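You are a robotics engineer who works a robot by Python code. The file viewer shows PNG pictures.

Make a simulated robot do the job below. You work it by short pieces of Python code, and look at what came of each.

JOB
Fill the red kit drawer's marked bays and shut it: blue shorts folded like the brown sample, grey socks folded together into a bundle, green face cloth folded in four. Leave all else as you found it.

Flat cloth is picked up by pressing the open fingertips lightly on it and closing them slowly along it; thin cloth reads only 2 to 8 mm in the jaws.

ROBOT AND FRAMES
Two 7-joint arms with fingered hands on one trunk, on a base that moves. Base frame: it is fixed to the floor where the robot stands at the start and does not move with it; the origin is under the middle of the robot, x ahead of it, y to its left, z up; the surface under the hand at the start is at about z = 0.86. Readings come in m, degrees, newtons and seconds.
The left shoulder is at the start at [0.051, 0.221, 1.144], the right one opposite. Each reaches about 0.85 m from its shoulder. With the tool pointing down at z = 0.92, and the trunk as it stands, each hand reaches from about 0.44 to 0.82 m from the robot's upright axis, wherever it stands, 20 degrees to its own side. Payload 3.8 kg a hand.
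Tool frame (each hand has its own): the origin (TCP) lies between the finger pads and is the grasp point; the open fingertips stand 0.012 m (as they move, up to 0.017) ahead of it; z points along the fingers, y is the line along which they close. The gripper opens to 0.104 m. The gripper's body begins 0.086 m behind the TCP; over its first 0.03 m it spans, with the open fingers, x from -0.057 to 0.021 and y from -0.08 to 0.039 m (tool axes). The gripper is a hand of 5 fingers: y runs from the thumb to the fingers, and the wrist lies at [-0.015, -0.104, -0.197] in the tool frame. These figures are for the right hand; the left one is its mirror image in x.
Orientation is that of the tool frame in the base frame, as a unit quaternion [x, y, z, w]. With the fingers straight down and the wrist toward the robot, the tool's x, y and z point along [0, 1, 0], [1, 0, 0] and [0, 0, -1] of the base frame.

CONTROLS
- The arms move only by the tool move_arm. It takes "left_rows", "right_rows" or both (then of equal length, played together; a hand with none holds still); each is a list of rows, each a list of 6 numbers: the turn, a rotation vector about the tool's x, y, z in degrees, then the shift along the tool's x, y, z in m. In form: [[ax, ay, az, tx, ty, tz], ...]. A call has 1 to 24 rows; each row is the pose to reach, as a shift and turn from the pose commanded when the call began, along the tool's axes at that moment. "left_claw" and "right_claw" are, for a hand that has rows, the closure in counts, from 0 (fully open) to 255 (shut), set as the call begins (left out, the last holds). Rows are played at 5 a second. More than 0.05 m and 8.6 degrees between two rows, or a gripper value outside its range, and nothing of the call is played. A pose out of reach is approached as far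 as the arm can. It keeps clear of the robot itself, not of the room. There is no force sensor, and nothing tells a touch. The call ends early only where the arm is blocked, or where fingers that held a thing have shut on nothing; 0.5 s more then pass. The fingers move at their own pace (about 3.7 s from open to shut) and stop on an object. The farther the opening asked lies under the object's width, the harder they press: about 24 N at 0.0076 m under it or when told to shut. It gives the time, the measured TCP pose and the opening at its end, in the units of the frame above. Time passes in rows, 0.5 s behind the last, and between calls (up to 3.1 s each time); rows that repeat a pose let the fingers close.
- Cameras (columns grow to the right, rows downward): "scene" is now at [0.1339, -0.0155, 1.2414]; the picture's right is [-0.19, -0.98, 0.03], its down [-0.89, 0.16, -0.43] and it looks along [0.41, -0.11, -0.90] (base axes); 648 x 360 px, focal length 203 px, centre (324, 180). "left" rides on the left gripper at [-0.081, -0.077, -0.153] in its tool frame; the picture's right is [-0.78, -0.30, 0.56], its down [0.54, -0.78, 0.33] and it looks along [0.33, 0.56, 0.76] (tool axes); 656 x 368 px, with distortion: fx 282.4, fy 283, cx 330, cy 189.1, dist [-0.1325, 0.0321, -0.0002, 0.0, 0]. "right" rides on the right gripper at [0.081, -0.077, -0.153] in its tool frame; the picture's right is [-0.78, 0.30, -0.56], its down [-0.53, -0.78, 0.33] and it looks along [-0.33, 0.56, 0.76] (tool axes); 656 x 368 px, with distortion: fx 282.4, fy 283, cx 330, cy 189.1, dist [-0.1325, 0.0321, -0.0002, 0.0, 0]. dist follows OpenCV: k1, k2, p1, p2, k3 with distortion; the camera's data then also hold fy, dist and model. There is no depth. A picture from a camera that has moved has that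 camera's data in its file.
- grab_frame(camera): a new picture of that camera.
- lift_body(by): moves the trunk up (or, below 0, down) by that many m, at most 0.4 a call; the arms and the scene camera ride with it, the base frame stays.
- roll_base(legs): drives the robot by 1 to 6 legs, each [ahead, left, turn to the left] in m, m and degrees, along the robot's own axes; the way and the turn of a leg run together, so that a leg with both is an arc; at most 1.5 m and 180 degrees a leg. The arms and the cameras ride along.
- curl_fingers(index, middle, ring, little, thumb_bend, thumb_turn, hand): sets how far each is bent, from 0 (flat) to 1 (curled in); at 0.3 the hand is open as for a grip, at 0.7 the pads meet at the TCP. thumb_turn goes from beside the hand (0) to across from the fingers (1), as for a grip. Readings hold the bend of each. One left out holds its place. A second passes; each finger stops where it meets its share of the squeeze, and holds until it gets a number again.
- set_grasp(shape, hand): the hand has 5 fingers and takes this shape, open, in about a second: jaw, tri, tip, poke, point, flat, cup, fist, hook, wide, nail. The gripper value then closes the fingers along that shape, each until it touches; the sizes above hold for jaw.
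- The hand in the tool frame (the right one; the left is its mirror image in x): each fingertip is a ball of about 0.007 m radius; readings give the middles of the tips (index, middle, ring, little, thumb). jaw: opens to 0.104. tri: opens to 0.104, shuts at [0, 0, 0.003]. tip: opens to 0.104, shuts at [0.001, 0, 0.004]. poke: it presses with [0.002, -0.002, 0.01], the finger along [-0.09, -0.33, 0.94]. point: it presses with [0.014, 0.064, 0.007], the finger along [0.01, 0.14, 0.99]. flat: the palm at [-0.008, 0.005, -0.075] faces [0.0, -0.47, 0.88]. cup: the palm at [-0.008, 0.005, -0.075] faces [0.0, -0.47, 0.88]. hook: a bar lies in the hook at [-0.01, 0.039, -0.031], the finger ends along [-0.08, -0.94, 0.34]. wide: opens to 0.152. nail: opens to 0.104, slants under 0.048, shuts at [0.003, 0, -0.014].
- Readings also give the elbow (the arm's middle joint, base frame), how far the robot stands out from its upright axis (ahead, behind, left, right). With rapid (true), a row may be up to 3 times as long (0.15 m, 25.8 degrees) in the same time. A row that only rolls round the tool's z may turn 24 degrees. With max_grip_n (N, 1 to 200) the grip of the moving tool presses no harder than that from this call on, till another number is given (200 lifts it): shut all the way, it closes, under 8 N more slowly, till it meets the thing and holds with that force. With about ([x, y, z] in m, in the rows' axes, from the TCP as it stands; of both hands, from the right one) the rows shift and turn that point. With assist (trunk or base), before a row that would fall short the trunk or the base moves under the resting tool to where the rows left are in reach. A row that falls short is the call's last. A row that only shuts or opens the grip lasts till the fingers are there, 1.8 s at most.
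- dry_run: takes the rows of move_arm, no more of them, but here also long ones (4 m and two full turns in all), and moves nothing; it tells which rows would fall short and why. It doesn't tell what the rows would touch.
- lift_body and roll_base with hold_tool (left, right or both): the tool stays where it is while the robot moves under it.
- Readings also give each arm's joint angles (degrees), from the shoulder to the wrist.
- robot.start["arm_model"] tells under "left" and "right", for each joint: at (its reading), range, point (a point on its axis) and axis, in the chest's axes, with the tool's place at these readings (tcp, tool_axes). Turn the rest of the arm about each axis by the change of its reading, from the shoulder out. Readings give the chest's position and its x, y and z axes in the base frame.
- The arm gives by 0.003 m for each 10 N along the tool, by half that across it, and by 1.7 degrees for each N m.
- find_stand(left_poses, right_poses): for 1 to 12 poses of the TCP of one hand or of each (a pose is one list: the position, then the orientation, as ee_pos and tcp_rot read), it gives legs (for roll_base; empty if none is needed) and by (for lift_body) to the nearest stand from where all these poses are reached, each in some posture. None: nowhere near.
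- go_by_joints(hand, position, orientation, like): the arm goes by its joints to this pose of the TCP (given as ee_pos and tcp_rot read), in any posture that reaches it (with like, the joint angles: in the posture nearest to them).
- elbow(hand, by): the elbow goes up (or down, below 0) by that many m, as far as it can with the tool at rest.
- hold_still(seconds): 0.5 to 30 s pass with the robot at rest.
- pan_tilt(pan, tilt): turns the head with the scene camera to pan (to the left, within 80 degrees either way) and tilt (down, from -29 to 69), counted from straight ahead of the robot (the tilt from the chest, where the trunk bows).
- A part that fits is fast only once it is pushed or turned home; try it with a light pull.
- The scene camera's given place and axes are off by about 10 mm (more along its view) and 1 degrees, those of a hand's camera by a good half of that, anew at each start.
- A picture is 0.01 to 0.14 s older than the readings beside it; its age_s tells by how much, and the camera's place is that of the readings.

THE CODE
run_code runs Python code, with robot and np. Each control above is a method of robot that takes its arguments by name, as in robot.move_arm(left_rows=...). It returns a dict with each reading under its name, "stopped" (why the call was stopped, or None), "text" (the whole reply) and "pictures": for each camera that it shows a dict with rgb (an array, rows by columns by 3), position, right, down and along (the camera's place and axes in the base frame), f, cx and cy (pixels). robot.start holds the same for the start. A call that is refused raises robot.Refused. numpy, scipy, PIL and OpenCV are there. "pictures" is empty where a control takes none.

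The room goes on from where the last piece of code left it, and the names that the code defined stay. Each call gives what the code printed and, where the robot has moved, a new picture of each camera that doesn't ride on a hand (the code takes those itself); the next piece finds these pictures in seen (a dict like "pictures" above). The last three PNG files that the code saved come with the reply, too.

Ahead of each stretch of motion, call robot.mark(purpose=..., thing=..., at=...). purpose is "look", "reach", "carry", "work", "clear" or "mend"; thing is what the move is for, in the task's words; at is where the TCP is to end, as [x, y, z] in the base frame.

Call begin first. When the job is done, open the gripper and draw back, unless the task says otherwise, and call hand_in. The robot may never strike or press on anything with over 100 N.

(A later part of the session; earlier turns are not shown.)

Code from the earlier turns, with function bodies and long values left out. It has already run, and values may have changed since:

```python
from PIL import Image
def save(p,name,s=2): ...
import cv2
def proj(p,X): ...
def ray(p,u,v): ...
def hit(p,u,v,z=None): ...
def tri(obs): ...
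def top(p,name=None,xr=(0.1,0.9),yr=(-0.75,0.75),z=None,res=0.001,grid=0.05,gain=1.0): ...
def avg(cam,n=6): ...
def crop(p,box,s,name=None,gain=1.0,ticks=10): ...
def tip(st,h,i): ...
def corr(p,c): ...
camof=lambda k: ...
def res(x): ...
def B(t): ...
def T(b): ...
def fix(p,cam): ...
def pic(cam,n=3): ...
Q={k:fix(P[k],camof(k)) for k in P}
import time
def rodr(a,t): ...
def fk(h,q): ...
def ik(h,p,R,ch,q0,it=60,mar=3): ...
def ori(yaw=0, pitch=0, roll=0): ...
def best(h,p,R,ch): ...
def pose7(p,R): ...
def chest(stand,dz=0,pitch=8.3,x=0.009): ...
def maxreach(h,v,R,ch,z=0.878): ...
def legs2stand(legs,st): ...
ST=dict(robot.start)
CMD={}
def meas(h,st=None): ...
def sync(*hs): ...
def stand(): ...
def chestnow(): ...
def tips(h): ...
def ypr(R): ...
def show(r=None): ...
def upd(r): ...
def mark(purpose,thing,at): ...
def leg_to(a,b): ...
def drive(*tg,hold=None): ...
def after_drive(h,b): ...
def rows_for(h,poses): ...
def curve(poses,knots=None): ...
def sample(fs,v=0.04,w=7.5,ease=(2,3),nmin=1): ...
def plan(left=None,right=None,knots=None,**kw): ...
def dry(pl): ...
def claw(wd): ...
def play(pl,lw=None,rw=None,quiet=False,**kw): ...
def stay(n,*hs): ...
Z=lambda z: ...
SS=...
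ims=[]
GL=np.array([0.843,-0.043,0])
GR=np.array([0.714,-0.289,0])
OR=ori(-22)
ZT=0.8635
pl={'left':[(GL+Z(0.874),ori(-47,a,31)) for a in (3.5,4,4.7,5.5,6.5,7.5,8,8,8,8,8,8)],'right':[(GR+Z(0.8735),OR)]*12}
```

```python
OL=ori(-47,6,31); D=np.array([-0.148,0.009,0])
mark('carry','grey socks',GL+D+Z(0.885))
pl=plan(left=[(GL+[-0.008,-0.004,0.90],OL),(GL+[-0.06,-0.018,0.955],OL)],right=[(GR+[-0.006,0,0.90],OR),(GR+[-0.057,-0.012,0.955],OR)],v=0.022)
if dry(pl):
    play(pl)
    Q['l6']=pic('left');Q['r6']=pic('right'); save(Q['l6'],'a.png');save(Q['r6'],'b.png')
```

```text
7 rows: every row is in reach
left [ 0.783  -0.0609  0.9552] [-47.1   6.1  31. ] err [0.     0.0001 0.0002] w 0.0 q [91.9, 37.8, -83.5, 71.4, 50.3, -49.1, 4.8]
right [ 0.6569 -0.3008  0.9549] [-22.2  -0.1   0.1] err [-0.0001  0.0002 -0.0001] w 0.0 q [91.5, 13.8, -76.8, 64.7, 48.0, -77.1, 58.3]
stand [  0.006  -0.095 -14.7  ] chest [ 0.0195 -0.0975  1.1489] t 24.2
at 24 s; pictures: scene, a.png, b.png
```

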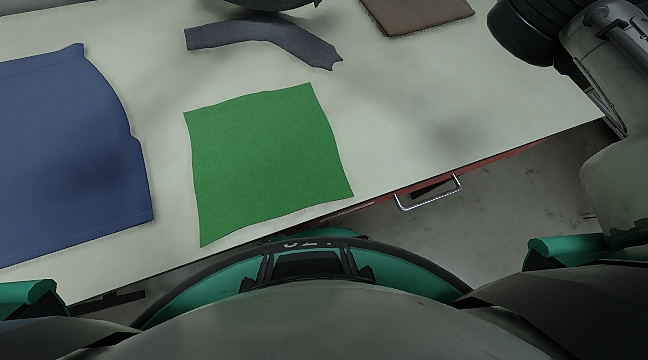

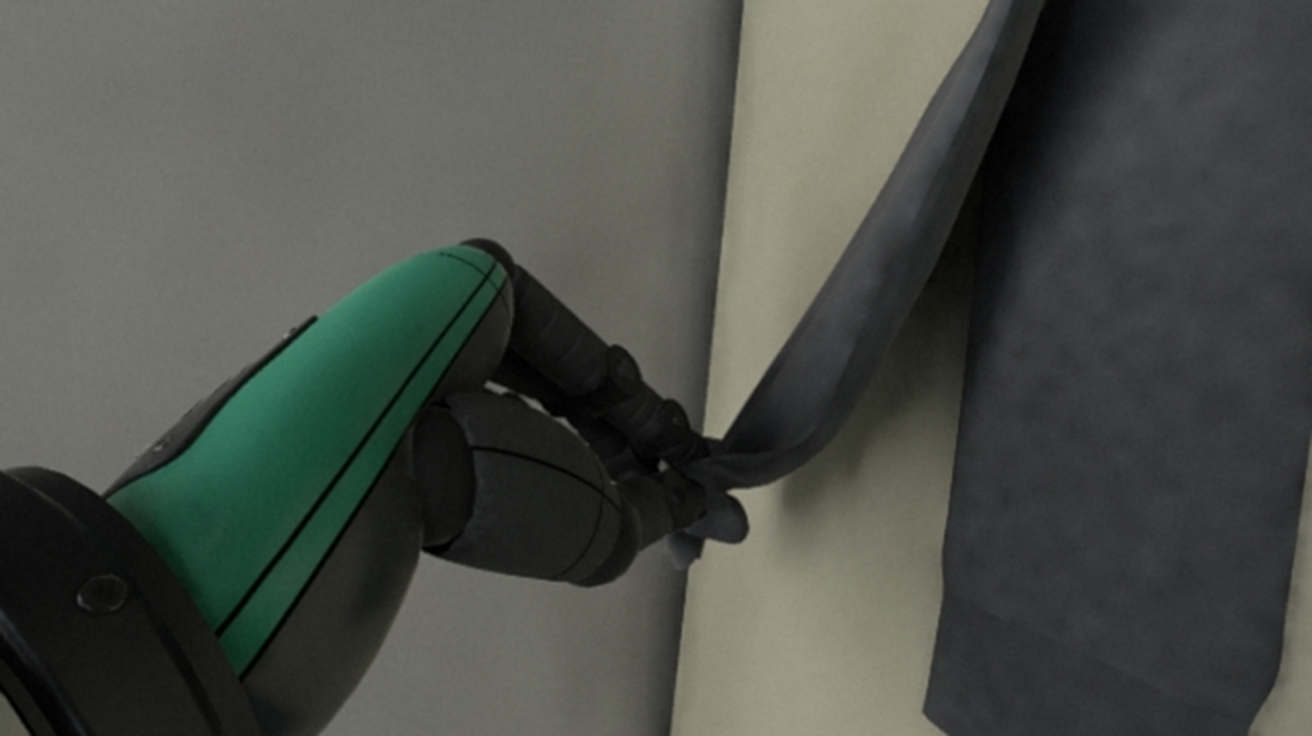

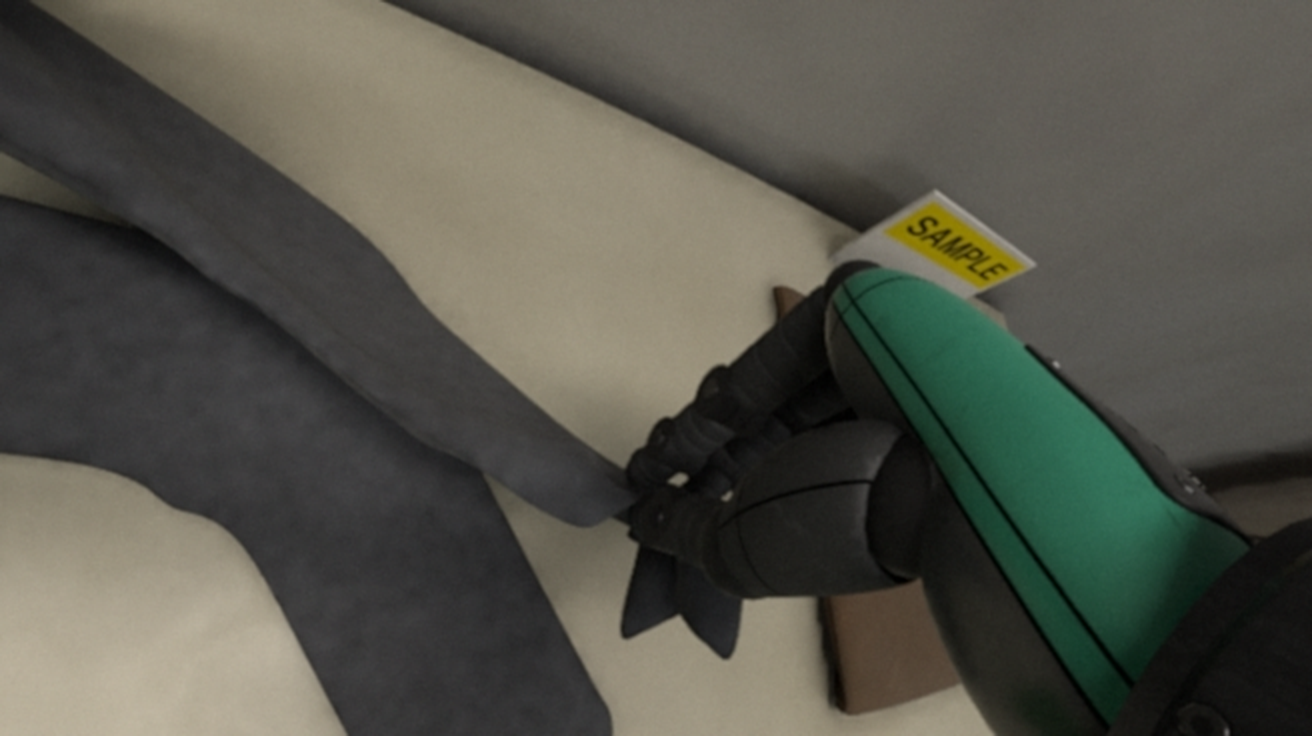

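```python
pl=plan(left=[(GL+[-0.105,-0.014,0.918],OL),(GL+D+Z(0.883),ori(-47,4,31))],right=[(GR+[-0.105,-0.012,0.918],OR),(GR+D+Z(0.881),OR)],v=0.02)
if dry(pl):
    play(pl)
    Q['l6']=pic('left');Q['r6']=pic('right'); Q['s6']=pic('scene'); save(Q['l6'],'a.png');save(Q['r6'],'b.png'); top(Q['s6'],'t1.png',xr=(0.45,0.95),yr=(-0.4,0.1),z=0.869,res=0.0005)
```

```text
8 rows: every row is in reach
left [ 0.6939 -0.0341  0.8837] [-47.2   4.   31.1] err [-0.0011 -0.0001  0.0007] w 0.0 q [83.1, 51.4, -85.0, 96.1, 36.7, -52.7, 20.0]
right [ 0.5656 -0.2798  0.8818] [-22.2  -0.    0.2] err [-0.0004  0.0002  0.0008] w 0.0 q [82.7, 26.1, -81.3, 92.6, 40.6, -81.3, 74.6]
stand [  0.006  -0.095 -14.7  ] chest [ 0.0192 -0.0973  1.149 ] t 26.3
at 26 s; pictures: scene, a.png, b.png, t1.png
```

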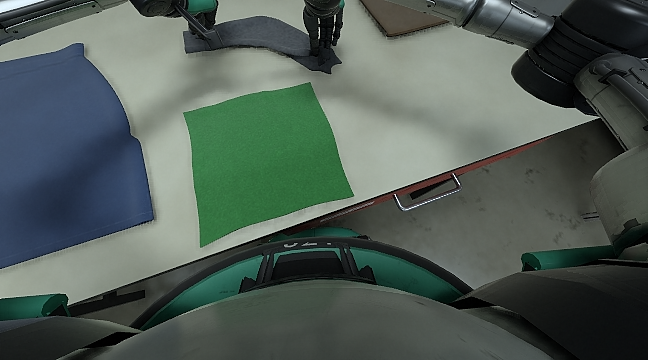

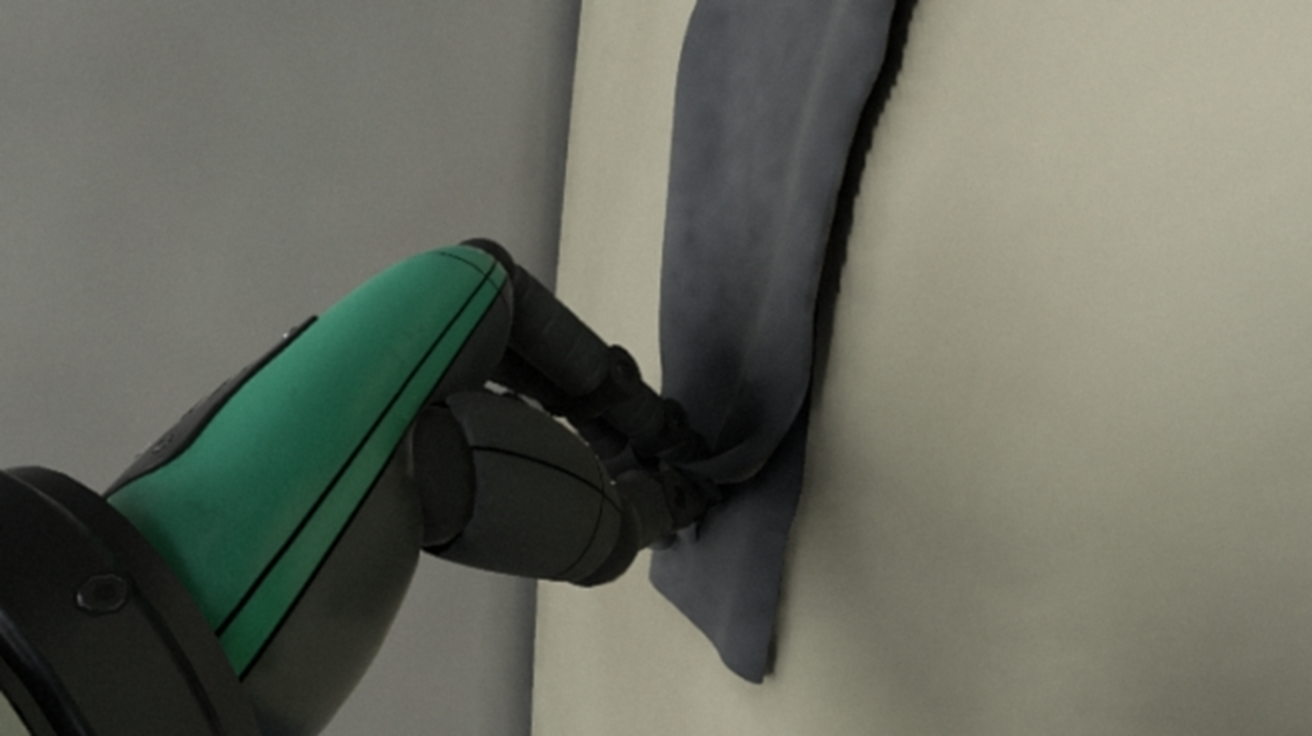

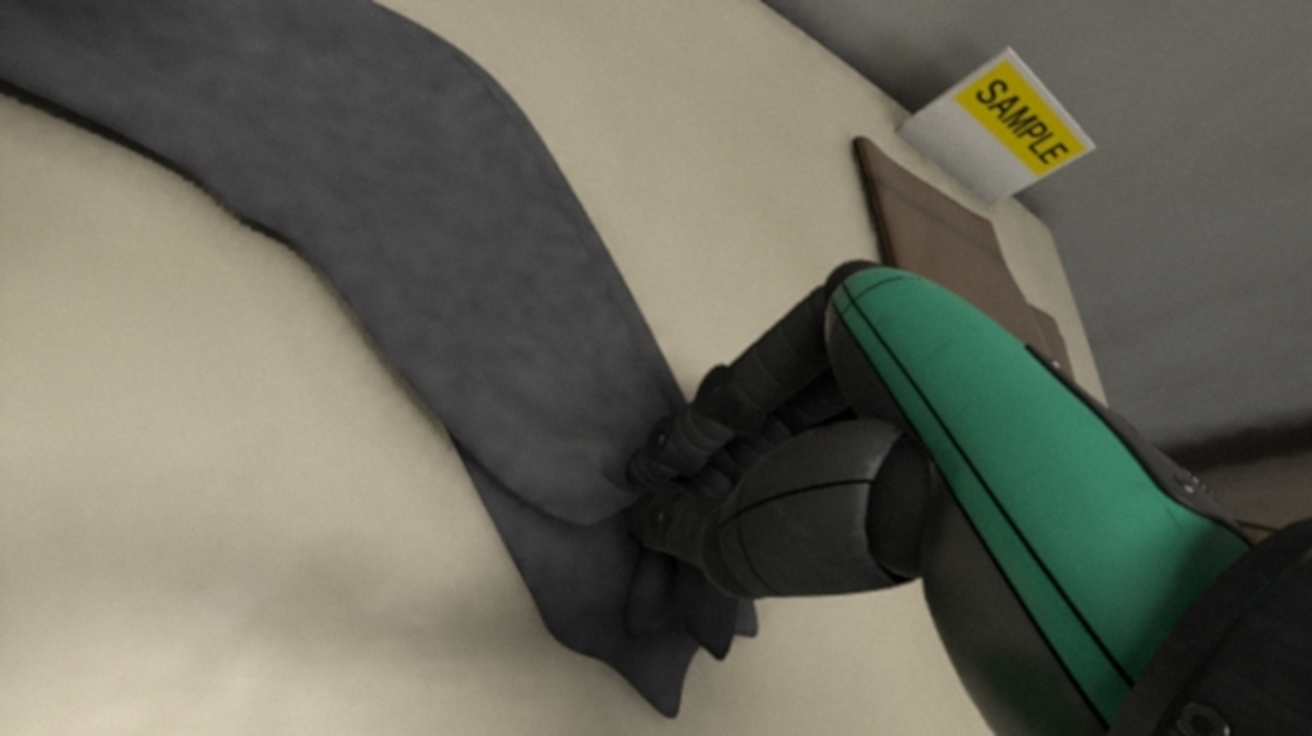

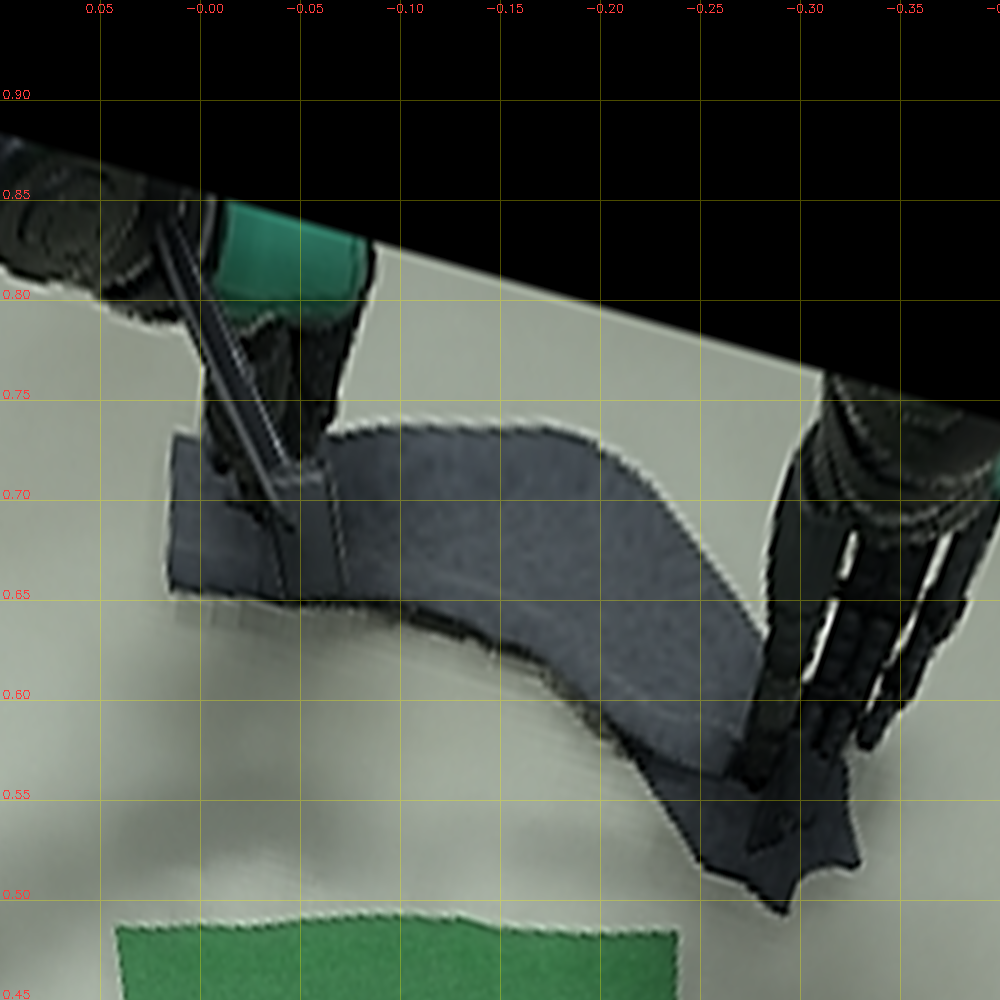

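```python
mark('clear','grey socks',[0.62,-0.02,0.99])
pL,pR=GL+D,GR+D
pl={'left':[(pL+Z(0.884),ori(-47,4,31))]*8,'right':[(pR+Z(0.8825),OR)]*8}
cm=dict(CMD); CMD['left']=pl['left'][-1]; CMD['right']=pl['right'][-1]
p2=plan(left=[(pL+[0,0,0.92],ori(-45,3,28)),([0.62,0.0,0.99],ori(-20))],right=[(pR+[0,0,0.92],OR),([0.50,-0.36,0.99],ori(-10))],knots=[0,0.25,1],v=0.035)
CMD.update(cm)
for h in pl: pl[h]+=p2[h]
if dry(pl):
    play(pl,lw=0.056,rw=0.056)
    Q['l7']=pic('left');Q['r7']=pic('right'); Q['s7']=pic('scene'); save(Q['l7'],'a.png');save(Q['r7'],'b.png'); top(Q['s7'],'t1.png',xr=(0.45,0.95),yr=(-0.4,0.1),z=0.869,res=0.0005)
```

```text
16 rows: every row is in reach
left [ 0.6197 -0.0001  0.9907] [-20.1   0.2   0.1] err [-0.0003 -0.0001  0.0007] w 0.0554 q [89.3, 63.5, -72.4, 106.9, 65.9, -70.8, 39.3]
right [ 0.4996 -0.36    0.9901] [-10.3  -0.2   0.3] err [-0.0004  0.      0.0001] w 0.0557 q [88.7, 48.9, -71.9, 111.7, 57.6, -81.3, 56.1]
stand [  0.006  -0.095 -14.7  ] chest [ 0.0192 -0.0974  1.1502] t 29.9
at 30 s; pictures: scene, a.png, b.png, t1.png
```

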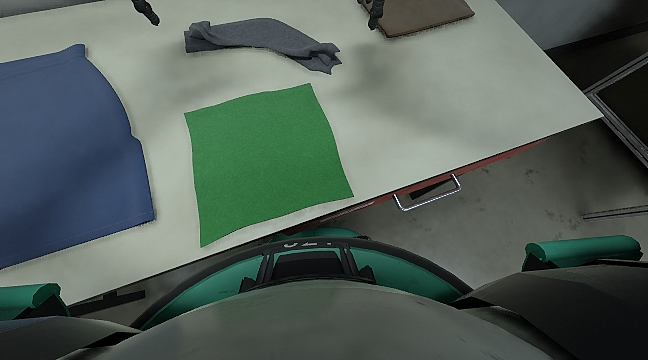

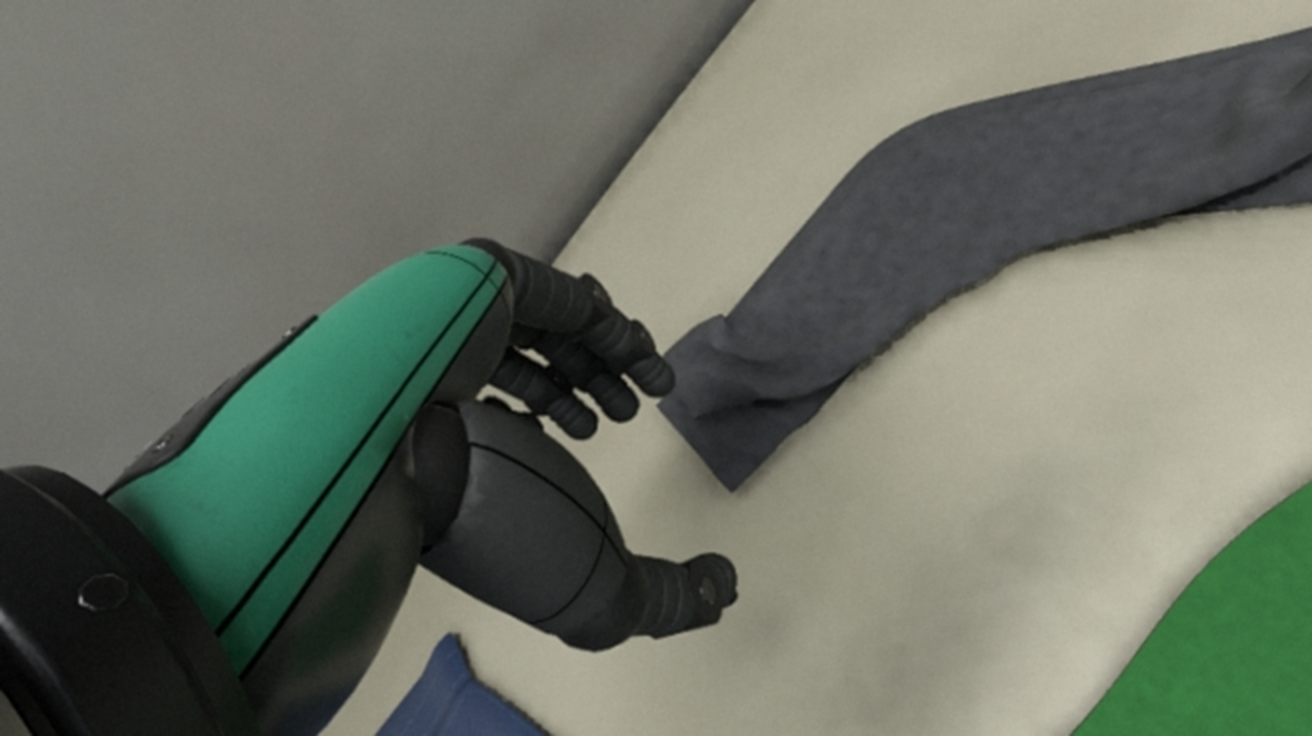

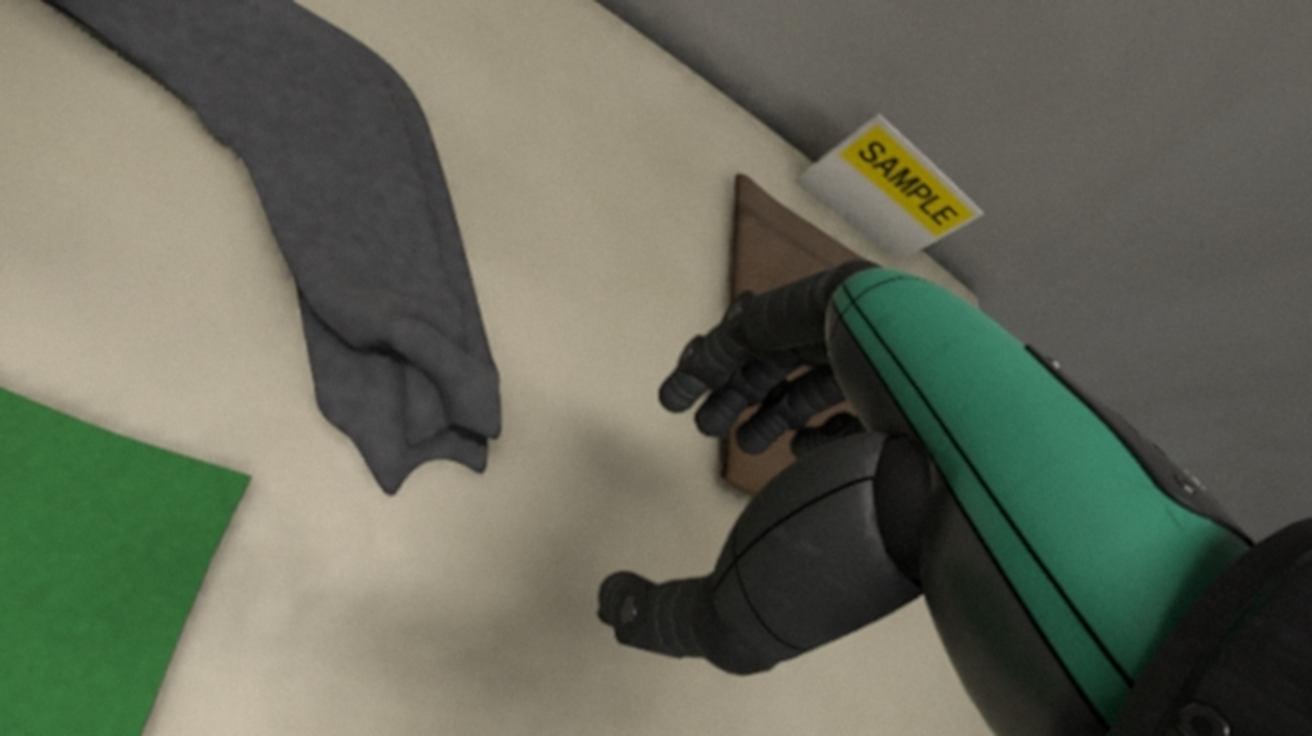

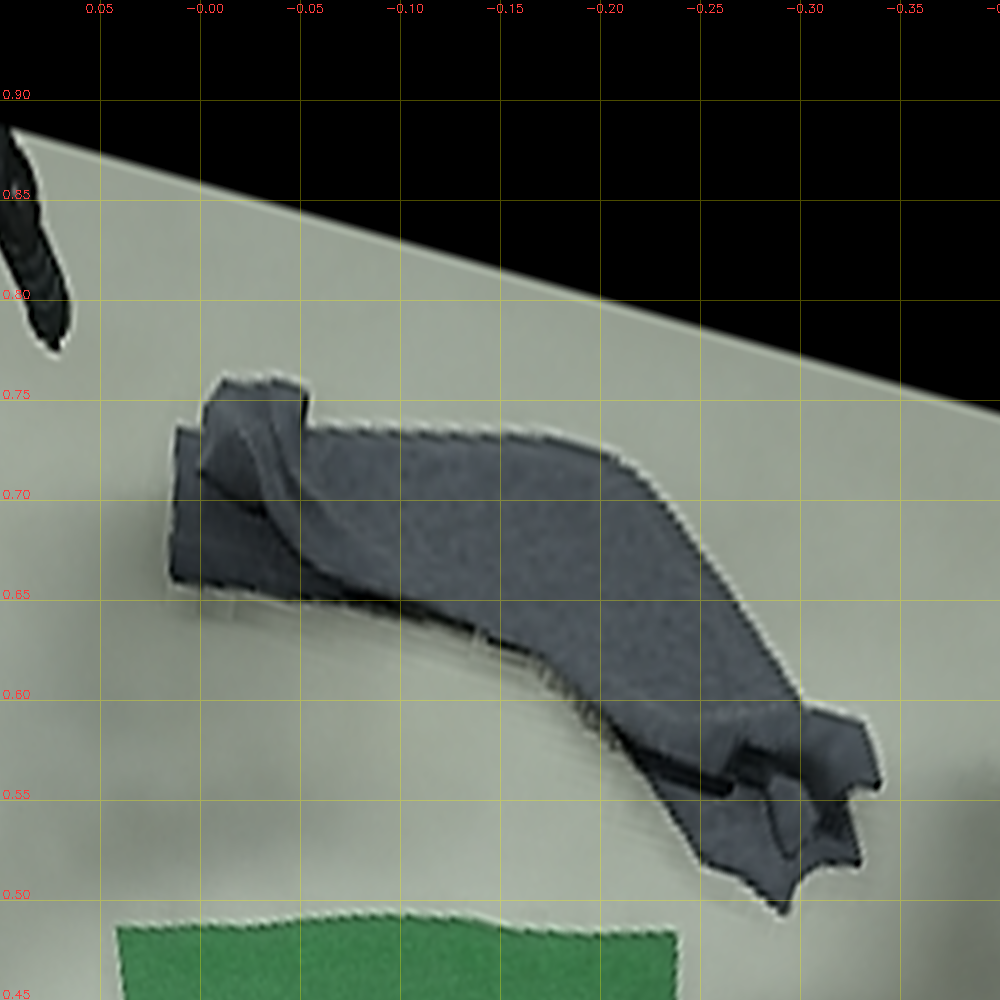

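```python
print('left leg foot',hit(Q['s3'],289/2,588/2,0.0),hit(Q['scene'],297/2,645/2,0.0),'right',hit(Q['s3'],822/2,393/2,0.0))
print('knee',[hit(Q['s3'],a/2,b/2,z) for z in(0.7,) for a,b in((550,475),(620,458),(690,457),(738,476))])
VC=0.433; ZS=0.865
def foldpath(th,yl=-90,yr=90):
    # th 0..1 arc, 1..1.2 sweep
    t=min(th,1)*np.pi; sw=max(0,th-1)/0.2*0.06
    L=np.array([0.305,VC-0.265*np.cos(t)+sw,0.876+0.25*np.sin(t)]); R=np.array([0.722,VC-0.148*np.cos(t)+sw,0.876+0.135*np.sin(t)])
    return (L,ori(yl)),(R,ori(yr))
def segd(a,b,c,d):
    s=np.linspace(0,1,7); A=a+np.outer(s,b-a); C=c+np.outer(s,d-c); return np.min(np.linalg.norm(A[:,None]-C[None],axis=2))
def parts(h,p,R,pts):
    cam=p+R.apply([0.081 if h=='right' else -0.081,-0.077,-0.153])
    return [(pts[1],pts[3],0.05),(pts[3],pts[5],0.05),(pts[5],p+R.apply([0,-0.02,-0.09]),0.045),(p+R.apply([0,-0.02,-0.09]),p,0.03),(cam,cam,0.03)]
def bodyd(ps,ch):
    d=9
    for a,b,r in ps[1:]:
        for s in np.linspace(0,1,5):
            x=ch[1].T@(a+s*(b-a)-ch[0])
            q=np.array([max(0,abs(x[0])-0.06),max(0,abs(x[1])-0.08),max(0,x[2]-0.02,-0.35-x[2])])
            d=min(d,np.linalg.norm(q)-0.09-r,np.linalg.norm(x-[0.03,0,0.16])-0.13-r)
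    return d
def test(st,ths,pathf,dz=0):
    ch=chest(st,dz); out=[]; q={}
    for th in ths:
        tg=dict(zip(('left','right'),pathf(th))); ps={}; ok=True; mg=[]
        for h in tg:
            s=ik(h,*tg[h],ch,q[h],it=30) if h in q else best(h,*tg[h],ch)
            if s[1]>0.001 and h in q: s=best(h,*tg[h],ch)
            q[h]=s[0]; ps[h]=parts(h,*tg[h],s[2]); mg.append(s[1])
        dd=min(segd(a,b,c,d)-r-r2 for a,b,r in ps['left'] for c,d,r2 in ps['right'])
        out.append((mg[0],mg[1],bodyd(ps['left'],ch),bodyd(ps['right'],ch),dd,np.degrees(q['left']),np.degrees(q['right'])))
    return out
def code(o): return ''.join('L' if a[0]>0.001 else 'R' if a[1]>0.001 else 'b' if min(a[2],a[3])<0.03 else 'x' if a[4]<0.03 else '.' for a in o)
ths=np.r_[np.linspace(0,1,9),1.2]
t0=time.time()
for hd in (10,20,30,40):
    for u in (0,0.04):
        print(hd,u,' '.join('%.2f:'%v+code(test((u,v,hd),ths,foldpath)) for v in (0.0,0.08,0.16,0.24,0.32,0.40)))
print(time.time()-t0)
```

```text
left leg foot [0.23   0.7849 0.    ] [0.2282 0.7818 0.    ] right [ 0.2417 -0.8065  0.    ]
knee [array([ 0.1968, -0.0467,  0.7   ]), array([ 0.1877, -0.1365,  0.7   ]), array([ 0.1591, -0.2222,  0.7   ]), array([ 0.1167, -0.2717,  0.7   ])]
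10 0 0.00:RRRRRRLLLL 0.08:RRRRRRRRRL 0.16:RRRRRRRRRR 0.24:RRRRRRRRRR 0.32:RRRRRRRRRR 0.40:RRRRRRRRRR
10 0.04 0.00:RRRRRRRRLL 0.08:RRRRRRRRRR 0.16:RRRRRRRRRR 0.24:RRRRRRRRRR 0.32:bbbRRRRRRR 0.40:bbbbRRRRRR
20 0 0.00:RRRRRRLLLL 0.08:RRRRRRRRRL 0.16:RRRRRRRRRR 0.24:RRRRRRRRRR 0.32:bbRRRRRRRR 0.40:xxbbRRRRRR
20 0.04 0.00:RRRRRRLLLL 0.08:RRRRRRRRRL 0.16:bbRRRRRRRR 0.24:bbb.RRRRRR 0.32:bbbb.RRRRR 0.40:bbbbb..RRR
30 0 0.00:RRRRRRLLLL 0.08:RRRRRRRRLL 0.16:..RRRRRRRL 0.24:bb..RRRRRR 0.32:bbbb.RRRRR 0.40:LLbbb..RRR
30 0.04 0.00:RRRRRRLLLL 0.08:..RRRRRRRL 0.16:bb..RRRRRR 0.24:bbb..RRRRR 0.32:bbbb...RRR 0.40:LLbbb....R
40 0 0.00:RRRRRLLLLL 0.08:..RRRRLLLL 0.16:....RRRRRL 0.24:bb...RRRRR 0.32:LLbb...RRR 0.40:LLLb.....R
40 0.04 0.00:..RRRLLLLL 0.08:....RRRLLL 0.16:bb...RRRRL 0.24:bbb....RRR 0.32:Lbbb.....R 0.40:LLbbb.....
25.08314824104309
at 30 s; pictures: none, as the robot has not moved
```

```python
def mkpath(OLh,ORh,ur=0.722):
    def f(th):
        (L,_),(R,_)=foldpath(th); R=R.copy(); R[0]=ur; return (L,OLh),(R,ORh)
    return f
for nm,f in (('R(80,-25)',mkpath(ori(-90),ori(80,3,-25))),('R(65,-20)',mkpath(ori(-80),ori(65,3,-20))),('L+90',mkpath(ori(80),ori(75,3,-25)))):
  print(nm)
  for hd in (10,20,30):
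    for u in (-0.04,0.0,0.04):
        print(hd,u,' '.join('%.2f:'%v+code(test((u,v,hd),ths,f)) for v in (0.0,0.08,0.16,0.24,0.32,0.40)))
```

```text
R(80,-25)
10 -0.04 0.00:RRRRRRLLLL 0.08:RRRRRRRRRL 0.16:RRRRRRRRRR 0.24:...RRRRRRR 0.32:....RRRRRR 0.40:.x....RRRR
10 0.0 0.00:RRRRRRLLLL 0.08:RRRRRRRRRL 0.16:...RRRRRRR 0.24:....RRRRRR 0.32:.b.b..RRRR 0.40:..bb....RR
10 0.04 0.00:RRRRRRRRLL 0.08:...RRRRRRR 0.16:bb..RRRRRR 0.24:bbb...RRRR 0.32:bbbb....RR 0.40:bbbbb.....
20 -0.04 0.00:RRRRRRLLLL 0.08:RRRRRRRRLL 0.16:...RRRRRRR 0.24:.....RRRRR 0.32:......RRRR 0.40:Lx.......R
20 0.0 0.00:RRRRRRLLLL 0.08:...RRRRRRL 0.16:....RRRRRR 0.24:......RRRR 0.32:bbbb....RR 0.40:.xbbb.....
20 0.04 0.00:..RRRRLLLL 0.08:....RRRRRL 0.16:bb...RRRRR 0.24:bbb....RRR 0.32:bbbb.....R 0.40:bbbbb.....
30 -0.04 0.00:RRRRRLLLLL 0.08:...RRRRLLL 0.16:.....RRRRL 0.24:......RRRR 0.32:.........R 0.40:LL........
30 0.0 0.00:...RRRLLLL 0.08:....RRRRLL 0.16:.....RRRRL 0.24:bb.....RRR 0.32:bbbb...... 0.40:LLbbb.....
30 0.04 0.00:...RRRLLLL 0.08:.....RRRRL 0.16:bb....RRRR 0.24:bbb......R 0.32:bbbb...... 0.40:LLbbb.....
R(65,-20)
10 -0.04 0.00:RRRRRRRLLL 0.08:RRRRRRRRRL 0.16:RRRRRRRRRR 0.24:...RRRRRRR 0.32:....RRRRRR 0.40:.x....RRRR
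10 0.0 0.00:RRRRRRRLLL 0.08:RRRRRRRRRL 0.16:...RRRRRRR 0.24:.bb.RRRRRR 0.32:bbbb..RRRR 0.40:..bbb...RR
10 0.04 0.00:RLRRRRRRLL 0.08:bLRRRRRRRR 0.16:bbb.RRRRRR 0.24:bbbb.RRRRR 0.32:bbbb...RRR 0.40:bbbbb....R
20 -0.04 0.00:RRRRRRLLLL 0.08:RRRRRRRRLL 0.16:...RRRRRRR 0.24:....RRRRRR 0.32:......RRRR 0.40:Lx.......R
20 0.0 0.00:RRRRRRRLLL 0.08:...RRRRRRL 0.16:....RRRRRR 0.24:bbb...RRRR 0.32:bbbb....RR 0.40:xxbbb.....
20 0.04 0.00:..RRRRRLLL 0.08:....RRRRRL 0.16:bbb..RRRRR 0.24:bbbb...RRR 0.32:bbbb.....R 0.40:xbbbb.....
30 -0.04 0.00:RRRRRRLLLL 0.08:...RRRRLLL 0.16:....RRRRRL 0.24:......RRRR 0.32:........RR 0.40:LLx.......
30 0.0 0.00:..RRRRLLLL 0.08:....RRRRLL 0.16:.....RRRRR 0.24:bb.....RRR 0.32:bbbb.....R 0.40:LLbbb.....
30 0.04 0.00:...RRRRLLL 0.08:.....RRRRL 0.16:bb....RRRR 0.24:bbbb.....R 0.32:bbbbb..... 0.40:LLbbb.....
L+90
10 -0.04 0.00:RRRRRRRRRR 0.08:LRRRRRRRRR 0.16:LRRRRRRRRR 0.24:LxxRRRRRRR 0.32:LLb.RRRRRR 0.40:LLLbb.RRRR
10 0.0 0.00:LRRRRRRRRR 0.08:LRRRRRRRRR 0.16:LbbRRRRRRR 0.24:Lbbb.RRRRR 0.32:LLbbb.RRRR 0.40:LLLbbb...R
10 0.04 0.00:LRLRRRRRRR 0.08:LbbRRRRRRR 0.16:LbbbRRRRRR 0.24:LLbbb.LLRR 0.32:LLbbbbLLLL 0.40:LLLbbbbLLL
20 -0.04 0.00:RRRRRRRRRR 0.08:RRRRRRRRRR 0.16:xx.RRRRRRR 0.24:LL...RRRRR 0.32:LLLb..RRRR 0.40:LLLLb....R
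20 0.0 0.00:RRRRRRRRRR 0.08:L..RRRRRRR 0.16:L.b.RRRRRR 0.24:LLbb..RRRR 0.32:LLLbb...RR 0.40:LLLLbb....
20 0.04 0.00:L.RRRRRRRR 0.08:Lbb.RRRRRR 0.16:Lbbb.RRRRR 0.24:LLbbb..RRR 0.32:LLLbbb...R 0.40:LLLLbbb...
30 -0.04 0.00:RRRRRRRRRR 0.08:...RRRRRRR 0.16:Lx...RRRRR 0.24:LLLb..RRRR 0.32:LLLLb....R 0.40:LLLLb.....
30 0.0 0.00:...RRRRRRR 0.08:....RRRRRR 0.16:Lbb...RRRR 0.24:LLbb....RR 0.32:LLLbb..... 0.40:LLLLbb....
30 0.04 0.00:...RRRRRRR 0.08:Lbb..RRRRR 0.16:Lbbb..RRRR 0.24:LLbbb....R 0.32:LLLbbb.... 0.40:LLLLbbb...
at 30 s; pictures: none, as the robot has not moved
```

```python
ths2=np.r_[np.linspace(0,1,6),1.1,1.2]
for nm,f in (('R(80,-30)',mkpath(ori(-90),ori(80,3,-30),0.72)),('R(85,-35)',mkpath(ori(-90),ori(85,3,-35),0.72))):
  print(nm)
  for hd in (25,32,40):
    for u in (-0.10,-0.07,-0.04):
        s=''
        for v in (0.24,0.28,0.32,0.36):
            o=test((u,v,hd),ths2,f); s+=' %.2f:%s(b%.2f x%.2f e%d)'%(v,code(o),min(a[2] for a in o),min(a[4] for a in o),min(a[6][3] for a in o))
        print(hd,u,s)
```

```text
R(80,-30)
25 -0.1  0.24:...RRRRR(b0.13 x0.08 e5) 0.28:...RRRRR(b0.11 x0.07 e5) 0.32:...RRRRR(b0.11 x0.06 e6) 0.36:Lx..RRRR(b0.10 x0.01 e5)
25 -0.07  0.24:...RRRRR(b0.10 x0.11 e6) 0.28:....RRRR(b0.09 x0.10 e25) 0.32:....RRRR(b0.08 x0.04 e8) 0.36:L....RRR(b0.08 x0.03 e10)
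25 -0.04  0.24:....RRRR(b0.07 x0.13 e5) 0.28:....RRRR(b0.06 x0.10 e5) 0.32:.....RRR(b0.05 x0.06 e5) 0.36:.......R(b0.05 x0.04 e11)
32 -0.1  0.24:...RRRLL(b0.12 x0.10 e7) 0.28:....RRRR(b0.10 x0.04 e25) 0.32:L...RRRR(b0.10 x0.03 e10) 0.36:LL...RRR(b0.09 x0.01 e5)
32 -0.07  0.24:....RRRR(b0.09 x0.12 e24) 0.28:....RRRR(b0.08 x0.07 e6) 0.32:L....RRR(b0.07 x0.06 e10) 0.36:LL.....R(b0.08 x0.04 e14)
32 -0.04  0.24:....RRRR(b0.06 x0.10 e6) 0.28:.....RRR(b0.05 x0.08 e10) 0.32:.......R(b0.04 x0.06 e10) 0.36:L.......(b0.05 x0.04 e31)
40 -0.1  0.24:L...RLLL(b0.10 x0.07 e6) 0.28:LL...RLL(b0.09 x0.06 e5) 0.32:LL...RRL(b0.09 x0.05 e5) 0.36:LL.....R(b0.07 x0.04 e10)
40 -0.07  0.24:.....RLL(b0.08 x0.09 e17) 0.28:L.....RL(b0.07 x0.07 e10) 0.32:LL.....R(b0.07 x0.06 e10) 0.36:LL......(b0.06 x0.04 e35)
40 -0.04  0.24:......RL(b0.05 x0.10 e12) 0.28:L......R(b0.04 x0.07 e10) 0.32:L.......(b0.04 x0.05 e37) 0.36:LL......(b0.05 x0.04 e51)
R(85,-35)
25 -0.1  0.24:...RRRRR(b0.13 x0.09 e5) 0.28:...RRRRR(b0.11 x0.08 e7) 0.32:x...RRRR(b0.11 x0.02 e5) 0.36:L...RRRR(b0.10 x0.01 e5)
25 -0.07  0.24:...RRRRR(b0.10 x0.12 e10) 0.28:....RRRR(b0.09 x0.10 e5) 0.32:....RRRR(b0.08 x0.04 e5) 0.36:L....RRR(b0.08 x0.03 e5)
25 -0.04  0.24:....RRRR(b0.07 x0.13 e5) 0.28:.....RRR(b0.06 x0.11 e5) 0.32:......RR(b0.05 x0.07 e5) 0.36:.......R(b0.05 x0.05 e10)
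32 -0.1  0.24:...RRRLL(b0.12 x0.10 e5) 0.28:....RRRR(b0.10 x0.05 e5) 0.32:L...RRRR(b0.10 x0.04 e5) 0.36:LL...RRR(b0.09 x0.02 e5)
32 -0.07  0.24:....RRRR(b0.09 x0.08 e5) 0.28:.....RRR(b0.08 x0.07 e5) 0.32:L.....RR(b0.07 x0.06 e10) 0.36:LL.....R(b0.08 x0.05 e10)
32 -0.04  0.24:.....RRR(b0.06 x0.10 e7) 0.28:......RR(b0.05 x0.09 e10) 0.32:.......R(b0.04 x0.07 e10) 0.36:L.......(b0.05 x0.05 e37)
40 -0.1  0.24:L...RLLL(b0.10 x0.08 e5) 0.28:LL...RLL(b0.09 x0.07 e5) 0.32:LL....RL(b0.09 x0.06 e5) 0.36:LL.....R(b0.07 x0.04 e10)
40 -0.07  0.24:.....RLL(b0.08 x0.10 e10) 0.28:L.....RL(b0.07 x0.08 e10) 0.32:LL......(b0.07 x0.06 e14) 0.36:LL......(b0.06 x0.04 e41)
40 -0.04  0.24:......RL(b0.05 x0.10 e10) 0.28:L.......(b0.04 x0.08 e11) 0.32:L.......(b0.04 x0.06 e42) 0.36:LL......(b0.05 x0.04 e55)
at 30 s; pictures: none, as the robot has not moved
```

```python
Sa=(-0.04,0.22,30)
mark('reach','blue shorts',after_drive('right',Sa))
r=drive((-0.07,-0.06,-11),Sa)
upd(robot.pan_tilt(pan=-12,tilt=52))
Q['s8']=pic('scene'); top(Q['s8'],'t1.png',xr=(0.1,0.95),yr=(-0.2,0.9),z=0.867); Q['l8']=pic('left');Q['r8']=pic('right')
top(Q['r8'],'t2.png',xr=(0.1,0.95),yr=(-0.2,0.9),z=0.867);save(Q['l8'],'a.png')
print(ST['stands out'])
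```

```text
left [0.3317 0.7183 0.9901] [24.4  0.2  0.1] err [0. 0. 0.] w 0.0554 q [89.4, 63.5, -72.5, 106.9, 65.9, -70.8, 39.3]
right [0.4996 0.3782 0.9898] [34.4 -0.2  0.2] err [0. 0. 0.] w 0.0557 q [88.7, 48.8, -71.9, 111.7, 57.6, -81.4, 56.1]
stand [-0.036  0.216 29.8  ] chest [-0.0266  0.2267  1.1503] t 33.3
[0.64, 0.37, 0.54, 0.49]
at 34 s; pictures: scene, t1.png, t2.png, a.png
```

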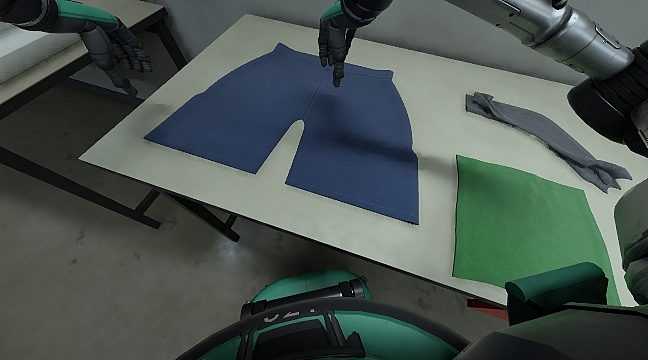

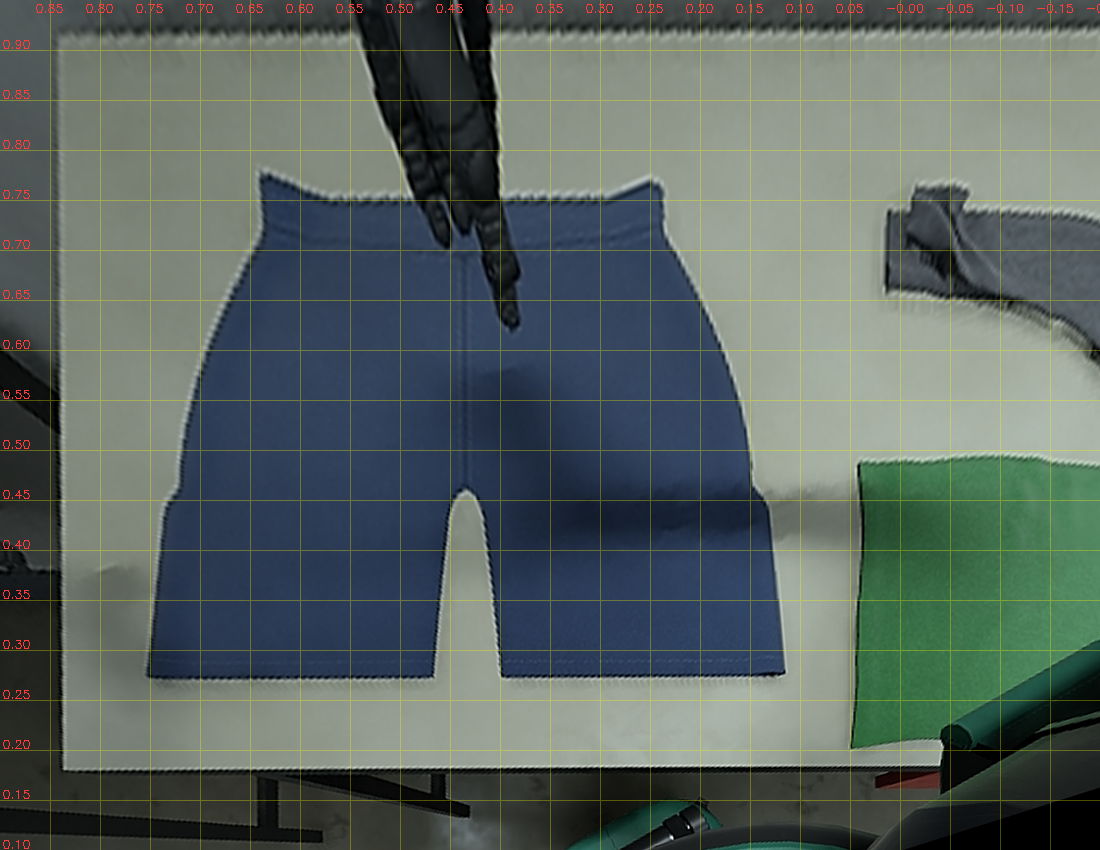

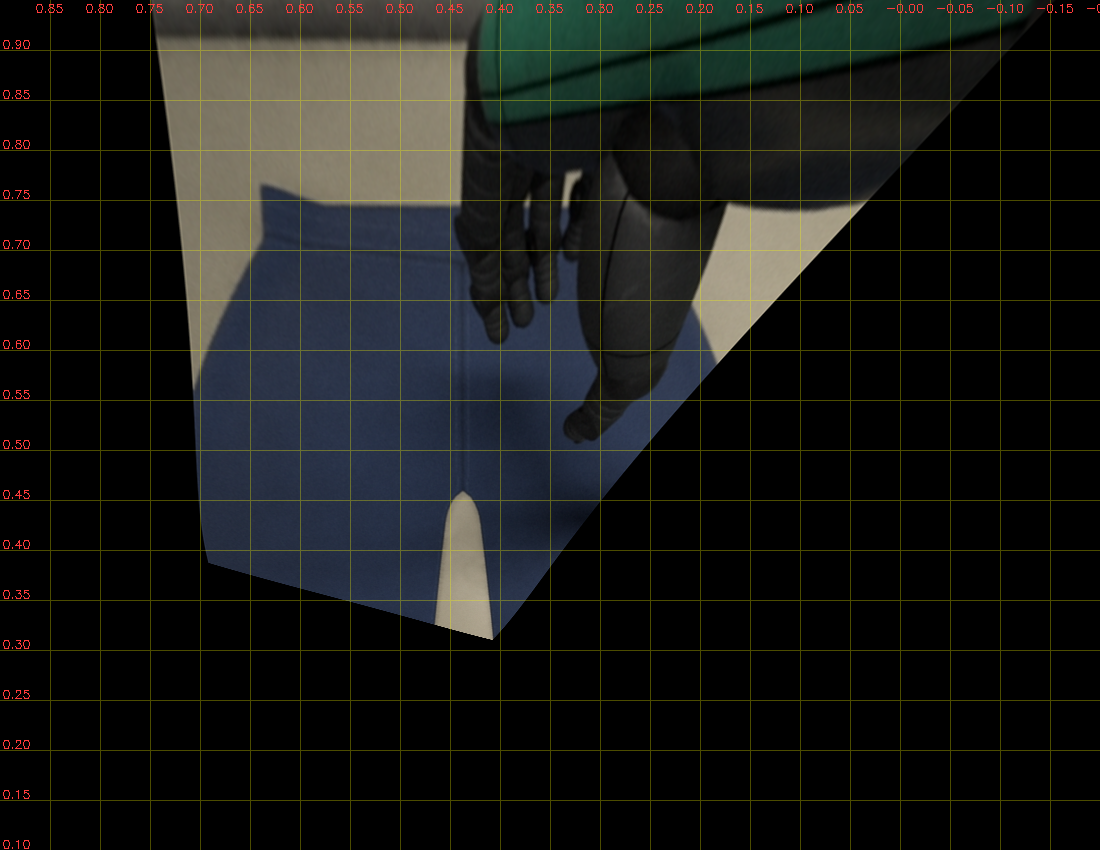

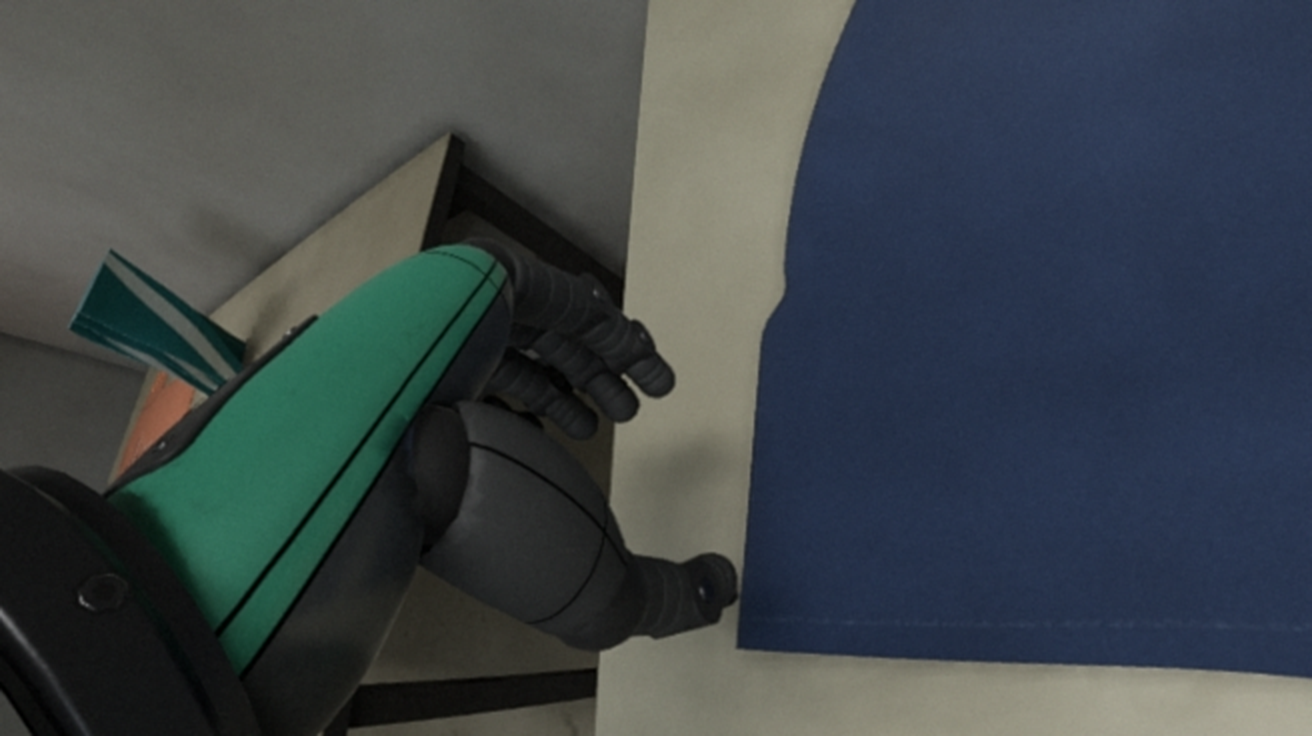

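```python
VC=0.435
GL=np.array([0.295,0.154,0]); GR=np.array([0.727,0.275,0]); OL=ori(-90); OR=ori(85,3.5,-28)
wl=[([0.35,0.40,0.975],ori(-45)),(GL+[0.005,0.03,0.915],OL),(GL+Z(0.874),OL)]
wr=[([0.63,0.31,0.975],ori(62,0,-14)),(GR+[-0.015,0,0.915],OR),(GR+Z(0.874),OR)]
pl=plan(left=wl,right=wr,knots=[0,0.5,0.9,1],v=0.045)
ext={'left':[(np.array([0.295,v,z]),OL) for v,z in((0.176,0.874),(0.2,0.96),(0.26,1.04),(0.355,1.105))],'right':[(np.array([0.727,v,z]),OR) for v,z in((0.297,0.874),(0.305,0.91),(0.325,0.95),(0.355,0.975))]}
dry({h:pl[h]+ext[h] for h in pl})
```

```text
22 rows: every row is in reach
at 34 s; pictures: scene
```

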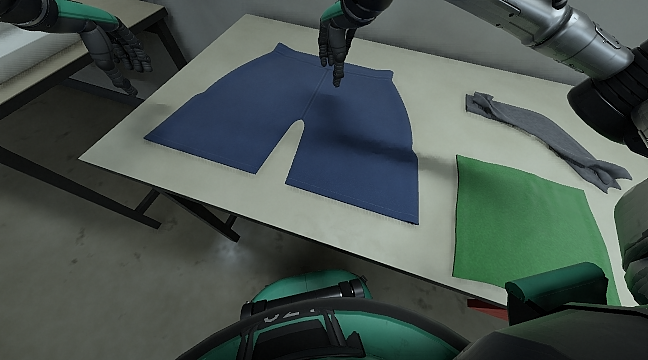

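```python
mark('reach','blue shorts',GL+Z(0.874))
wl[-1]=(GL+Z(0.888),OL); wr[-1]=(GR+Z(0.888),OR)
pl=plan(left=wl,right=wr,knots=[0,0.5,0.92,1],v=0.045)
play(pl,lw=0.042,rw=0.042)
print(tips('left'),tips('right'))
def tipview(h,p,name,c=None,half=0.12,z=0.867,gain=1.4):
    c=meas(h)[0] if c is None else c; xr=(c[0]-half,c[0]+half); yr=(c[1]-half,c[1]+half); res=half/350
    top(p,'_t.png',xr=xr,yr=yr,z=z,res=res,grid=0.025,gain=gain); im=np.array(Image.open('_t.png'))
    for t in tips(h): cv2.circle(im,(int((yr[1]-t[1])/res),int((xr[1]-t[0])/res)),int(0.007/res),(255,0,0),1)
    import os; os.remove('_t.png')
    if name: Image.fromarray(im).save(name)
    return im
def both(z=0.867,half=0.12):
    l,r=pic('left'),pic('right')
    a,b=tipview('left',l,None,z=z,half=half),tipview('right',r,None,z=z,half=half); n=min(len(a),len(b))
    Image.fromarray(np.hstack([a[:n],b[:n]])).save('t1.png')
    im=np.clip(np.hstack([l['rgb'],r['rgb']])*1.35,0,255).astype(np.uint8); Image.fromarray(im).resize((1836,515),Image.LANCZOS).save('a.png')
    return l,r
both();
```

```text
left [0.2973 0.1534 0.8876] [-89.7  -0.2   0. ] err [ 0.0023 -0.0006 -0.0004] w 0.0398 q [80.5, -0.7, -86.1, 97.3, 88.3, -62.4, -26.1]
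right [0.7276 0.2747 0.8879] [ 85.1   3.7 -27.9] err [ 0.0006 -0.0003 -0.0001] w 0.0426 q [75.8, 53.6, -69.2, 71.0, 88.3, -40.7, -54.2]
stand [-0.036  0.215 29.8  ] chest [-0.0264  0.225   1.1509] t 39.2
[[0.2921 0.1259 0.8832]
 [0.3086 0.1262 0.8837]
 [0.3247 0.1253 0.8878]
 [0.34   0.1229 0.8993]
 [0.2974 0.1828 0.8844]] [[0.7279 0.3031 0.8837]
 [0.7421 0.3014 0.8914]
 [0.7544 0.2996 0.9029]
 [0.7619 0.3009 0.9203]
 [0.7265 0.2458 0.8838]]
at 39 s; pictures: scene, t1.png, a.png
```

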